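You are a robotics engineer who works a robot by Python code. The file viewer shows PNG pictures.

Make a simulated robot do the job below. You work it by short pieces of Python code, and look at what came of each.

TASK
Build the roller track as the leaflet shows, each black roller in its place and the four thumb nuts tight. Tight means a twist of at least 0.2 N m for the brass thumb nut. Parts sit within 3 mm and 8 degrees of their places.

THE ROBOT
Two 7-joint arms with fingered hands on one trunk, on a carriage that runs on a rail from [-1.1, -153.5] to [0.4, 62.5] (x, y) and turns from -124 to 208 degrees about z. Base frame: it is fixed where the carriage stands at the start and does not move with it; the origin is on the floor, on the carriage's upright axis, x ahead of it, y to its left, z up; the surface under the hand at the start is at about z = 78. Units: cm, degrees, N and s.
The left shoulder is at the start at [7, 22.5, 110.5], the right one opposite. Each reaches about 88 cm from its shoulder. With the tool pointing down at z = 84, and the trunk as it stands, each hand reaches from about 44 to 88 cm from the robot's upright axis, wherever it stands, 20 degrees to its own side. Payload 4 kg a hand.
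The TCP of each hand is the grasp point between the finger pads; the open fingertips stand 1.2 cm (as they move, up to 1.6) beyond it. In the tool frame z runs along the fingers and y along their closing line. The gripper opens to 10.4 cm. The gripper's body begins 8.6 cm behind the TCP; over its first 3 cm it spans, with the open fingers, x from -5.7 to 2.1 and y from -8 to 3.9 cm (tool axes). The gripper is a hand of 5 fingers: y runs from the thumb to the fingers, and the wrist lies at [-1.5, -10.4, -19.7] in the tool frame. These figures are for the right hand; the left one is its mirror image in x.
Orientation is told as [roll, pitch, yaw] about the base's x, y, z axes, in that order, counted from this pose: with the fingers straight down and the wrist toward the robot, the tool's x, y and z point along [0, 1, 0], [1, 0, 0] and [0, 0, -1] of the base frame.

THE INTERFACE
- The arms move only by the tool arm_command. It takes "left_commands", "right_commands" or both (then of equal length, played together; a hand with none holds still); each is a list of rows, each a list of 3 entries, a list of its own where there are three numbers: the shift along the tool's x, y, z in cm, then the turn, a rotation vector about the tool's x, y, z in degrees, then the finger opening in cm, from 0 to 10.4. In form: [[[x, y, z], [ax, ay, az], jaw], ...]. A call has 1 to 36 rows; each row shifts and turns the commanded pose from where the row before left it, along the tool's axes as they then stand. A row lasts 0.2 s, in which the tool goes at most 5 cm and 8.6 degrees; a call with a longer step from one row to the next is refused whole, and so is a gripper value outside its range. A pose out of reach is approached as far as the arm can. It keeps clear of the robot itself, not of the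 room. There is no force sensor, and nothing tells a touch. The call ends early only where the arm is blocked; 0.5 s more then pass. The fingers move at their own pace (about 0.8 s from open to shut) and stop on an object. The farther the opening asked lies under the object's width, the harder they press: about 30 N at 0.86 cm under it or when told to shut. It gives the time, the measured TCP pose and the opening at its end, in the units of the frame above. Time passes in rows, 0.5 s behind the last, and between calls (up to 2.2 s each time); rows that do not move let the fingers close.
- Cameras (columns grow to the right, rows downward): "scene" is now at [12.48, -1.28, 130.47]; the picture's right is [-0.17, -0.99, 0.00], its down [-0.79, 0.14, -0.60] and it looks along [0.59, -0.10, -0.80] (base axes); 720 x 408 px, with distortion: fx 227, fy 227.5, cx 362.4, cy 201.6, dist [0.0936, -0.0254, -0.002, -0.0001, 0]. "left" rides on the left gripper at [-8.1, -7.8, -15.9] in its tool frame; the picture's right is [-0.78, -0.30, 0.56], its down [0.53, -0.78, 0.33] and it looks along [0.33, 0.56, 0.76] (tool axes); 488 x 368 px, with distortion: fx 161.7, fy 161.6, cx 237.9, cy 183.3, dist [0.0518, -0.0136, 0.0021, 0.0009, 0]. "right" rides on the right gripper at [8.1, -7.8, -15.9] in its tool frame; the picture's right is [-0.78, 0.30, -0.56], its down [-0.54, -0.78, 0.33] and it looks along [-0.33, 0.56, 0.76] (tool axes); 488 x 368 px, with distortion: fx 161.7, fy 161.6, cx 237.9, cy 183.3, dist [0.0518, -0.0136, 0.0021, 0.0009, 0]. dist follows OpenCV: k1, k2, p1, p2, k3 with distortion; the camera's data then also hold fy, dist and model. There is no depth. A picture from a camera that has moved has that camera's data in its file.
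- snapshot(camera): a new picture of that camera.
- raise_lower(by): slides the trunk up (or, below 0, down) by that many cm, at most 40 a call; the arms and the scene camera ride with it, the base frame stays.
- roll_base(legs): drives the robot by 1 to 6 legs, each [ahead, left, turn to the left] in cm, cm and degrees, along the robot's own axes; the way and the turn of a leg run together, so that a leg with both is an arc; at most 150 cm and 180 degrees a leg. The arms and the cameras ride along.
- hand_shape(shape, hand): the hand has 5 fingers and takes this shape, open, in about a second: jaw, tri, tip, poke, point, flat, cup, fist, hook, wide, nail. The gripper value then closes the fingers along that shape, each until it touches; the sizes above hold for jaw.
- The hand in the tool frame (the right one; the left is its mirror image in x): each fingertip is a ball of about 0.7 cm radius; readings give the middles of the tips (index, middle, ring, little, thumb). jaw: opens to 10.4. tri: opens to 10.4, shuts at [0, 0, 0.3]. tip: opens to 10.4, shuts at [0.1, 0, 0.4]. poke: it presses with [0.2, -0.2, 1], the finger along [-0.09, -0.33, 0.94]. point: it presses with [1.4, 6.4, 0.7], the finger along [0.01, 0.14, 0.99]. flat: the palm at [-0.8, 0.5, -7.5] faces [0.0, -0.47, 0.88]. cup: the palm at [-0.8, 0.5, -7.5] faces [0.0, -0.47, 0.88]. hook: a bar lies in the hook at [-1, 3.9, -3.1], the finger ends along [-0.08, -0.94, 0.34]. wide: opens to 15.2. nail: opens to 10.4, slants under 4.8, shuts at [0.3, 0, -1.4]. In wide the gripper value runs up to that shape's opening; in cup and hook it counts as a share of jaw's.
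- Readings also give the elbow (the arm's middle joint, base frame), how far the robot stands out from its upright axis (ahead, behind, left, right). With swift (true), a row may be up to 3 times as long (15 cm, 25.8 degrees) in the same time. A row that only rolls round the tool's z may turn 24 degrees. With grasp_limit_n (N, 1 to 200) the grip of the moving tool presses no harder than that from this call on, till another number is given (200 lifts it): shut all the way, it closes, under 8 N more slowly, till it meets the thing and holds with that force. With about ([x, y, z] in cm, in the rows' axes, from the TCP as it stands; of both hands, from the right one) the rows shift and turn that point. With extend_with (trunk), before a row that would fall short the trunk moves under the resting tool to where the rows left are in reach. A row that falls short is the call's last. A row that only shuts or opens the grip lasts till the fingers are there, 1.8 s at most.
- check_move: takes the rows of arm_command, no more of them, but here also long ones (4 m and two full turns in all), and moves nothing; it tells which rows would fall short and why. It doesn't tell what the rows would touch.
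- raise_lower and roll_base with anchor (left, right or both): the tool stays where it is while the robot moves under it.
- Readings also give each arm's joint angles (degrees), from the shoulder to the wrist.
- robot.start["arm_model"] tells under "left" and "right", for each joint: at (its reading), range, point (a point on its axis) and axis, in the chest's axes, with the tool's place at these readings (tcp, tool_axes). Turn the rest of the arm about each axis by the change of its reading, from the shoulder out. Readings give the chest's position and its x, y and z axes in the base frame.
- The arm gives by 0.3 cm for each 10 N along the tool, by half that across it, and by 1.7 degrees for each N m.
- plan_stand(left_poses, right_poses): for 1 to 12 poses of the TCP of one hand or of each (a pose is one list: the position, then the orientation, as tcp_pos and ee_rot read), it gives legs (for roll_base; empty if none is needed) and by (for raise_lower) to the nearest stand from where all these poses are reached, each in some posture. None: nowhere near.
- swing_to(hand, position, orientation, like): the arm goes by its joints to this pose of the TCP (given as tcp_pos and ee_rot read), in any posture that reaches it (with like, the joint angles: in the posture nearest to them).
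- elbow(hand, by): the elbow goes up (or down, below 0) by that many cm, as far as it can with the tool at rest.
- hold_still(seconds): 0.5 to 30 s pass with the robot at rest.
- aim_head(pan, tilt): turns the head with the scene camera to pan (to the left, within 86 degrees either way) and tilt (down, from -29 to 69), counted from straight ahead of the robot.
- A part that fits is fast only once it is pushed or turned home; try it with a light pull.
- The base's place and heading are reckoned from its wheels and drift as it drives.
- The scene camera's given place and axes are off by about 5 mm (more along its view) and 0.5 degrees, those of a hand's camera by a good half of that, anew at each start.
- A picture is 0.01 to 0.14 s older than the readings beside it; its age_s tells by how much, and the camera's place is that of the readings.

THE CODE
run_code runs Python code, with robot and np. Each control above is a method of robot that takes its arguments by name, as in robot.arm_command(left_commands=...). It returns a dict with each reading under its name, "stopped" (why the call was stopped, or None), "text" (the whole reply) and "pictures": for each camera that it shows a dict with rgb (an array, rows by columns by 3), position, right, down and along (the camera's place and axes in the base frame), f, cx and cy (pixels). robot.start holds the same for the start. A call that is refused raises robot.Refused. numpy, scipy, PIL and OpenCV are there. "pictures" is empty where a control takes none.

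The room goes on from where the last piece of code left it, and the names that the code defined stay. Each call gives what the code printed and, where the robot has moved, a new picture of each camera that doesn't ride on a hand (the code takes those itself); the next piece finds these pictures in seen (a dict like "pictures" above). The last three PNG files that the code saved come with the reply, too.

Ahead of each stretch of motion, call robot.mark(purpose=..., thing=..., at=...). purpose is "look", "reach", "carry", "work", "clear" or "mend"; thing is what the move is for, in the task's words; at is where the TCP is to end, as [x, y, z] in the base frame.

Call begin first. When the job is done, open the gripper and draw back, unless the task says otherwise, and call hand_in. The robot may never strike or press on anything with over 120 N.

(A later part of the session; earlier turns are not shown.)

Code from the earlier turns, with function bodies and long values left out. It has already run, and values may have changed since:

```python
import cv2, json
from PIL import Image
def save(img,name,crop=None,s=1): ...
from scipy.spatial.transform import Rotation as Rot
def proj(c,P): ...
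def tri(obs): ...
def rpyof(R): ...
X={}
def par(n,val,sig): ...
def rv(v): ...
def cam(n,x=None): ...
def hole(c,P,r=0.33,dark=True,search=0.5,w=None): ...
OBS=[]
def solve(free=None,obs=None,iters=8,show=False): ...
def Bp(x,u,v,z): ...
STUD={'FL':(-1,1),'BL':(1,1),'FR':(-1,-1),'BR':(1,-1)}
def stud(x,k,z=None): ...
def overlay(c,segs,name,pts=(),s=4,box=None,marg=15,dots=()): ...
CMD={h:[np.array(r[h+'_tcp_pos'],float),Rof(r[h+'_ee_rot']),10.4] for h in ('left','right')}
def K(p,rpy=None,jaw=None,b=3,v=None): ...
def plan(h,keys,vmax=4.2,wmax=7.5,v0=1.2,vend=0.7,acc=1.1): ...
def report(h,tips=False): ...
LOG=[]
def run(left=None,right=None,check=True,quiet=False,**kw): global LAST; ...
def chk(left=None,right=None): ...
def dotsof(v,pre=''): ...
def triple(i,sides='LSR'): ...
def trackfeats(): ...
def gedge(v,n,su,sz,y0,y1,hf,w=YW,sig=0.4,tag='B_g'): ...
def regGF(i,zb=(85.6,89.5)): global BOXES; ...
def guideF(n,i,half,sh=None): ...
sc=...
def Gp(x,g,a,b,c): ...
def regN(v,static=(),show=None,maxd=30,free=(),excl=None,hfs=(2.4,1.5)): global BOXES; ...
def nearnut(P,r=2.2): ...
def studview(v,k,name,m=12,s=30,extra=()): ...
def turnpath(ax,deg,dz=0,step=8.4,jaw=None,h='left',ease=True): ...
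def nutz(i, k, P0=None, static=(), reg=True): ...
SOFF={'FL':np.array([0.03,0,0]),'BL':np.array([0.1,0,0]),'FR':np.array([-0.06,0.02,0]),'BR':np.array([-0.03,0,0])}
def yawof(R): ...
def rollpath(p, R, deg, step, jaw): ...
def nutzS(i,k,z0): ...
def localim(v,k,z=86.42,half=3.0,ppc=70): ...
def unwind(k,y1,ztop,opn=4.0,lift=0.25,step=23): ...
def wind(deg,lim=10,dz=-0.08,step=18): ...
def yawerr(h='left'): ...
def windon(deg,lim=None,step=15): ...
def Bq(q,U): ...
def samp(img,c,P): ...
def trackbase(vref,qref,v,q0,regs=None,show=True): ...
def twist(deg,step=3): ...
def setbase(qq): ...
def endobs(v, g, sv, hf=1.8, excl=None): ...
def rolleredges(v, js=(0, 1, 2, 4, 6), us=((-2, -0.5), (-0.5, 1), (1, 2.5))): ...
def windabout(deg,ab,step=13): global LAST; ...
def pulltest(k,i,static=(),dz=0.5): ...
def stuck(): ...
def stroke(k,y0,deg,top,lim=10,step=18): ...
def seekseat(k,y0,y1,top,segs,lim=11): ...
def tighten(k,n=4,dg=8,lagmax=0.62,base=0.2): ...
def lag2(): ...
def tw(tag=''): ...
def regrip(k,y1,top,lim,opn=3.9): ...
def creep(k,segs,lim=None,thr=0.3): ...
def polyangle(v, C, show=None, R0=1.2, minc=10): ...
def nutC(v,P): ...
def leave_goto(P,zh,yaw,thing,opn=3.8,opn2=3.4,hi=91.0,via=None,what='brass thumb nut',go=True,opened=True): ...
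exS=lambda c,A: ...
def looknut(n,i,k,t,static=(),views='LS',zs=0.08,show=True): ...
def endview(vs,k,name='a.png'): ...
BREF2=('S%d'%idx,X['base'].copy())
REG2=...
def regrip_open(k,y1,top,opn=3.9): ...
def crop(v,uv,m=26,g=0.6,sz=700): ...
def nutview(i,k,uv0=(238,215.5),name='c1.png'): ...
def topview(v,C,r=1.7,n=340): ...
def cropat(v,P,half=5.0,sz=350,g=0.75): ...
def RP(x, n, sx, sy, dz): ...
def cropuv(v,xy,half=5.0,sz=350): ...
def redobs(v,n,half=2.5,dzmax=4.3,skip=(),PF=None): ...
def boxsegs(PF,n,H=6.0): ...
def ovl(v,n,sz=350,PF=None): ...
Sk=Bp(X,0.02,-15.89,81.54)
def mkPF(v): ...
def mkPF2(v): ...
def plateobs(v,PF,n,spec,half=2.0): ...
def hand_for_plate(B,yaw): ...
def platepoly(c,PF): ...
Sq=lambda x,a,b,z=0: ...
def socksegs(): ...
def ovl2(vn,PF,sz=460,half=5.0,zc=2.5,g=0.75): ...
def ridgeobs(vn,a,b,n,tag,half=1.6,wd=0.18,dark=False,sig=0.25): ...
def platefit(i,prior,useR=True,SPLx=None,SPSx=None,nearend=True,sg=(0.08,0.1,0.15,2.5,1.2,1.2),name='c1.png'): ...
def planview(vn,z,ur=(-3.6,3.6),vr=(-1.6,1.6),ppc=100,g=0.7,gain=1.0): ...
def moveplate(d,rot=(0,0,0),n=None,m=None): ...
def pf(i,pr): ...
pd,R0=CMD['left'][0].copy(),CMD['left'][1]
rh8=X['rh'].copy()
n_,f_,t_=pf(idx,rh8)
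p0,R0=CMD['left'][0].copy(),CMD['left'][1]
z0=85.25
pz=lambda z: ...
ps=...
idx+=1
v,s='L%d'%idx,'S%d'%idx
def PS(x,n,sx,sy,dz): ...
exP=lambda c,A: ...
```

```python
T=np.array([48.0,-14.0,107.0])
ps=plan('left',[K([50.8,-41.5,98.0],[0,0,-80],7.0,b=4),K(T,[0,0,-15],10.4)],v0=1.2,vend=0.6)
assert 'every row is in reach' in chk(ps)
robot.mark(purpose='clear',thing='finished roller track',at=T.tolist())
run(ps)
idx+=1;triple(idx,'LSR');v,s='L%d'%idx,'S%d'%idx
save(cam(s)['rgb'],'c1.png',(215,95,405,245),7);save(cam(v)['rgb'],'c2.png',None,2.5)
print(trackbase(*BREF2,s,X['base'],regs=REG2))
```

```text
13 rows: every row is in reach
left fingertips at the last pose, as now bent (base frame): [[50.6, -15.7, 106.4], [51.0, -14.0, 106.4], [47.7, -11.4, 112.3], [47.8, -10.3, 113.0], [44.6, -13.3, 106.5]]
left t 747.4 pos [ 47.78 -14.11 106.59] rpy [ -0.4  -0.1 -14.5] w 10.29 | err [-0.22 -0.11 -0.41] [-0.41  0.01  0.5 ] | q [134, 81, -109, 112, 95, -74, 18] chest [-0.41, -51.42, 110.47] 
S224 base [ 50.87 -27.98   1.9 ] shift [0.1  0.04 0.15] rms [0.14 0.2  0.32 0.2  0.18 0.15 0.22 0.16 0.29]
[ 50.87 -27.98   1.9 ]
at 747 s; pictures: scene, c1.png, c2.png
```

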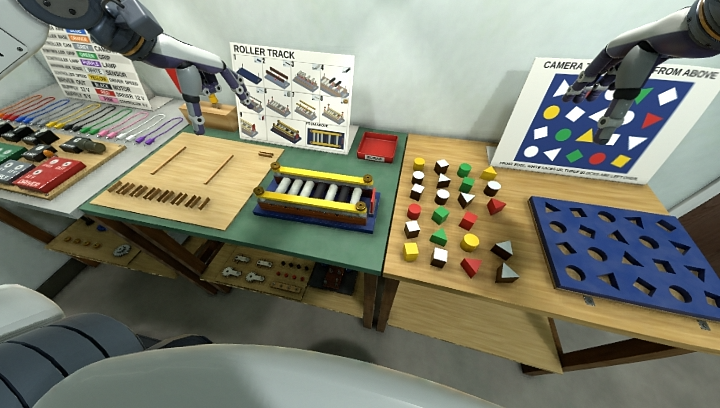

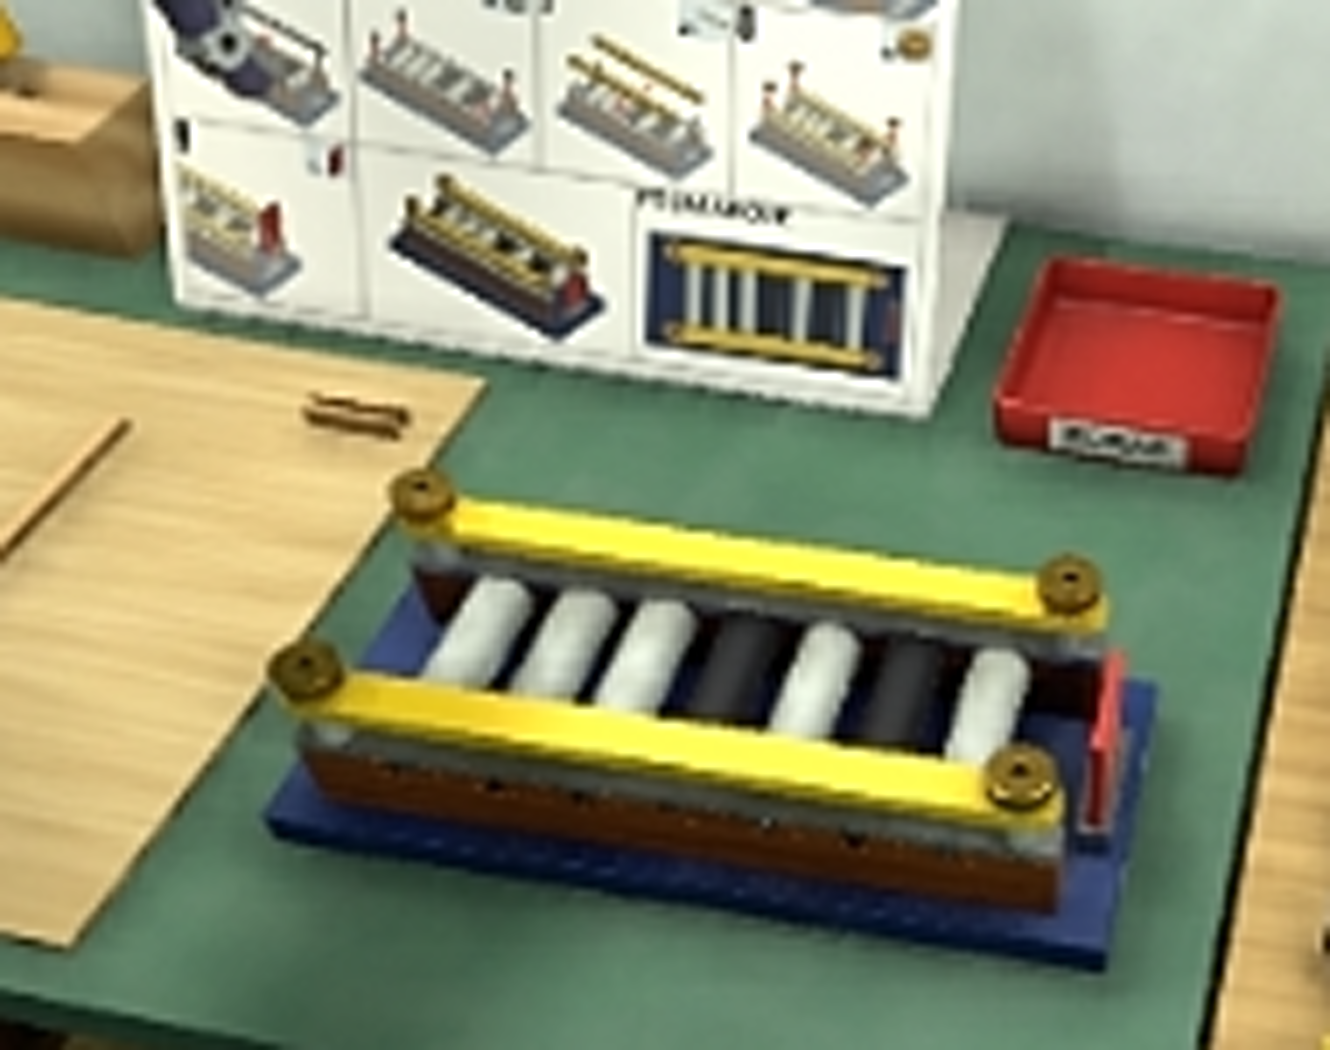

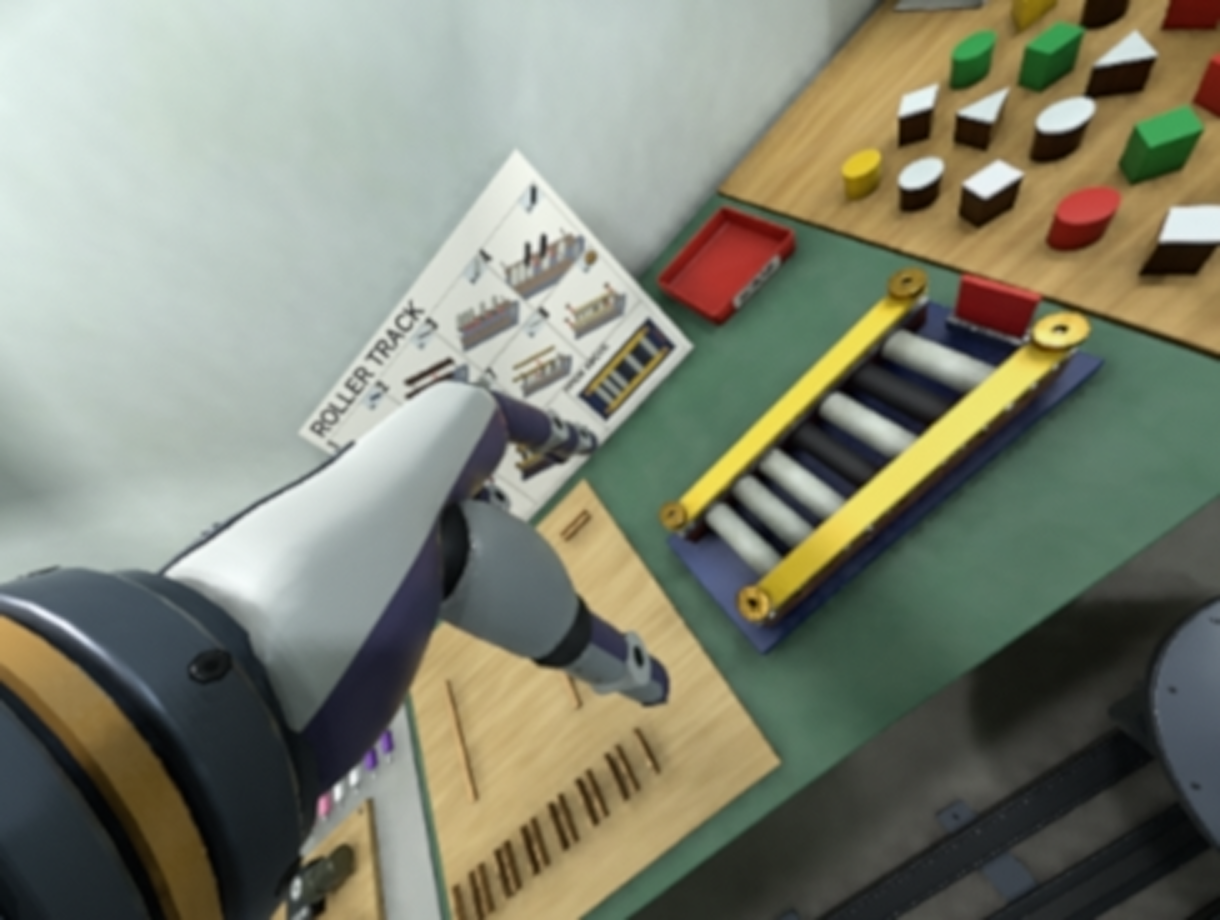

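```python
regN(v,(),maxd=45)
for kk in STUD:
    Pk=stud(X,kk,87.6)+SOFF[kk];o=[(cam(a),hole(cam(a),Pk,r=0.28,search=0.45)) for a in (v,s)]
    Pt,rs_=tri(o);print(kk,'top',np.round(Pt,2),'off stud',np.round((Pt-Pk)[:2],2),rs_)
a0,a1=cam(BREF2[0])['rgb'],cam(s)['rgb'];print(BREF2[0])
Image.fromarray(np.vstack([cv2.resize(a0[:330],None,fx=1.6,fy=1.6),cv2.resize(a1[:330],None,fx=1.6,fy=1.6)])).save('c1.png')
```

```text
L224 reg n 73 med 0.33 [ 0.08  0.06 -0.    0.03  0.01  0.01] [0.05 0.07 0.05] []
FL top [ 45.44 -14.79  87.76] off stud [-0.01 -0.11] [array([-0. , -0.1]), array([-0.1,  0. ])]
BL top [ 55.43 -14.42  87.73] off stud [-0.05 -0.06] [array([0. , 0.1]), array([ 0.1, -0. ])]
FR top [ 46.24 -41.62  87.81] off stud [-0.02 -0.02] [array([0. , 0.1]), array([ 0.1, -0.1])]
BR top [ 56.27 -41.35  87.66] off stud [ 0.02 -0.06] [array([0., 0.]), array([ 0., -0.])]
S172
at 747 s; pictures: c1.png
```

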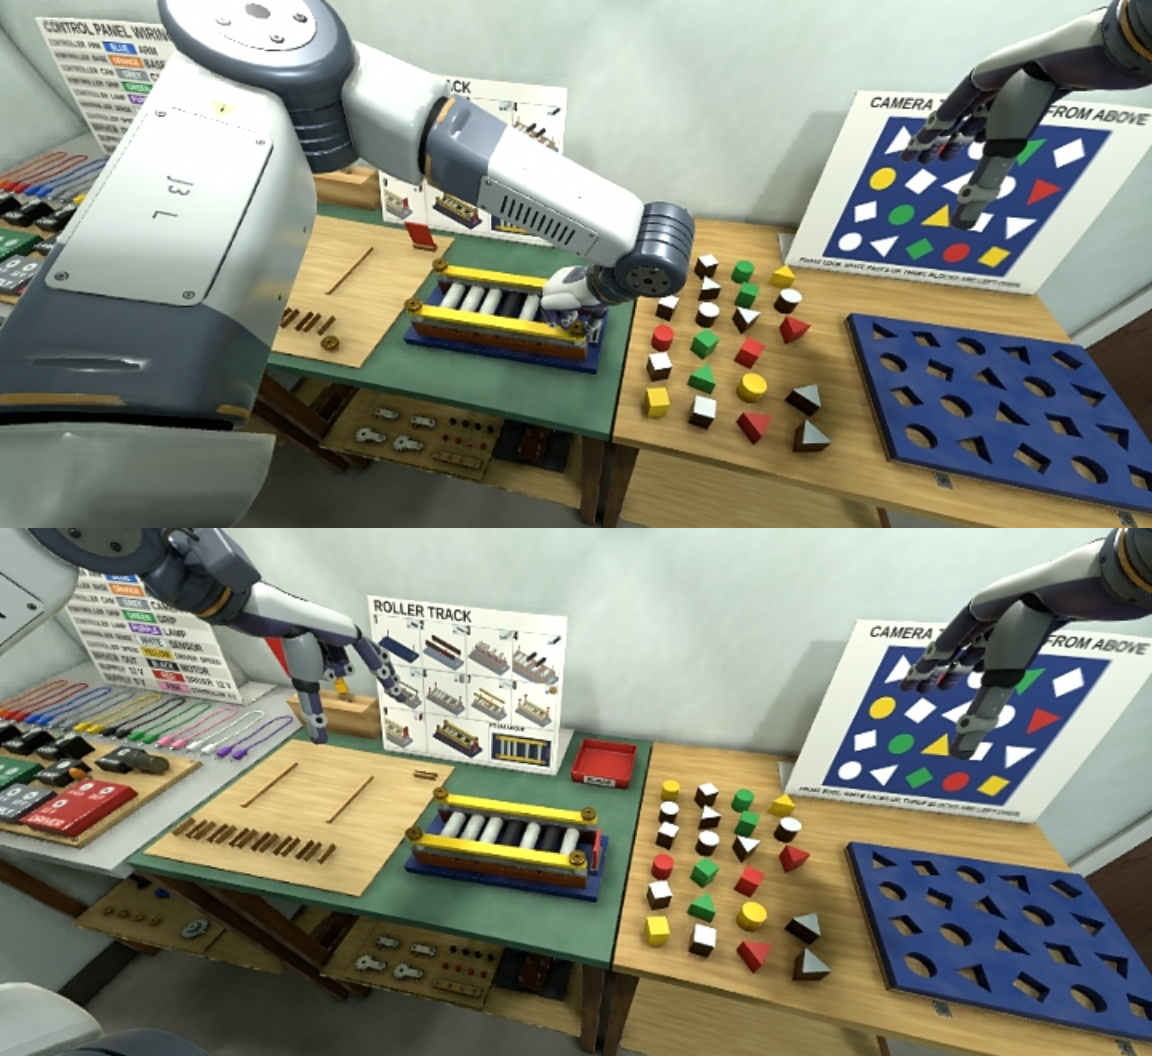

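Request:
hand_in()

```text
Handed in.
```

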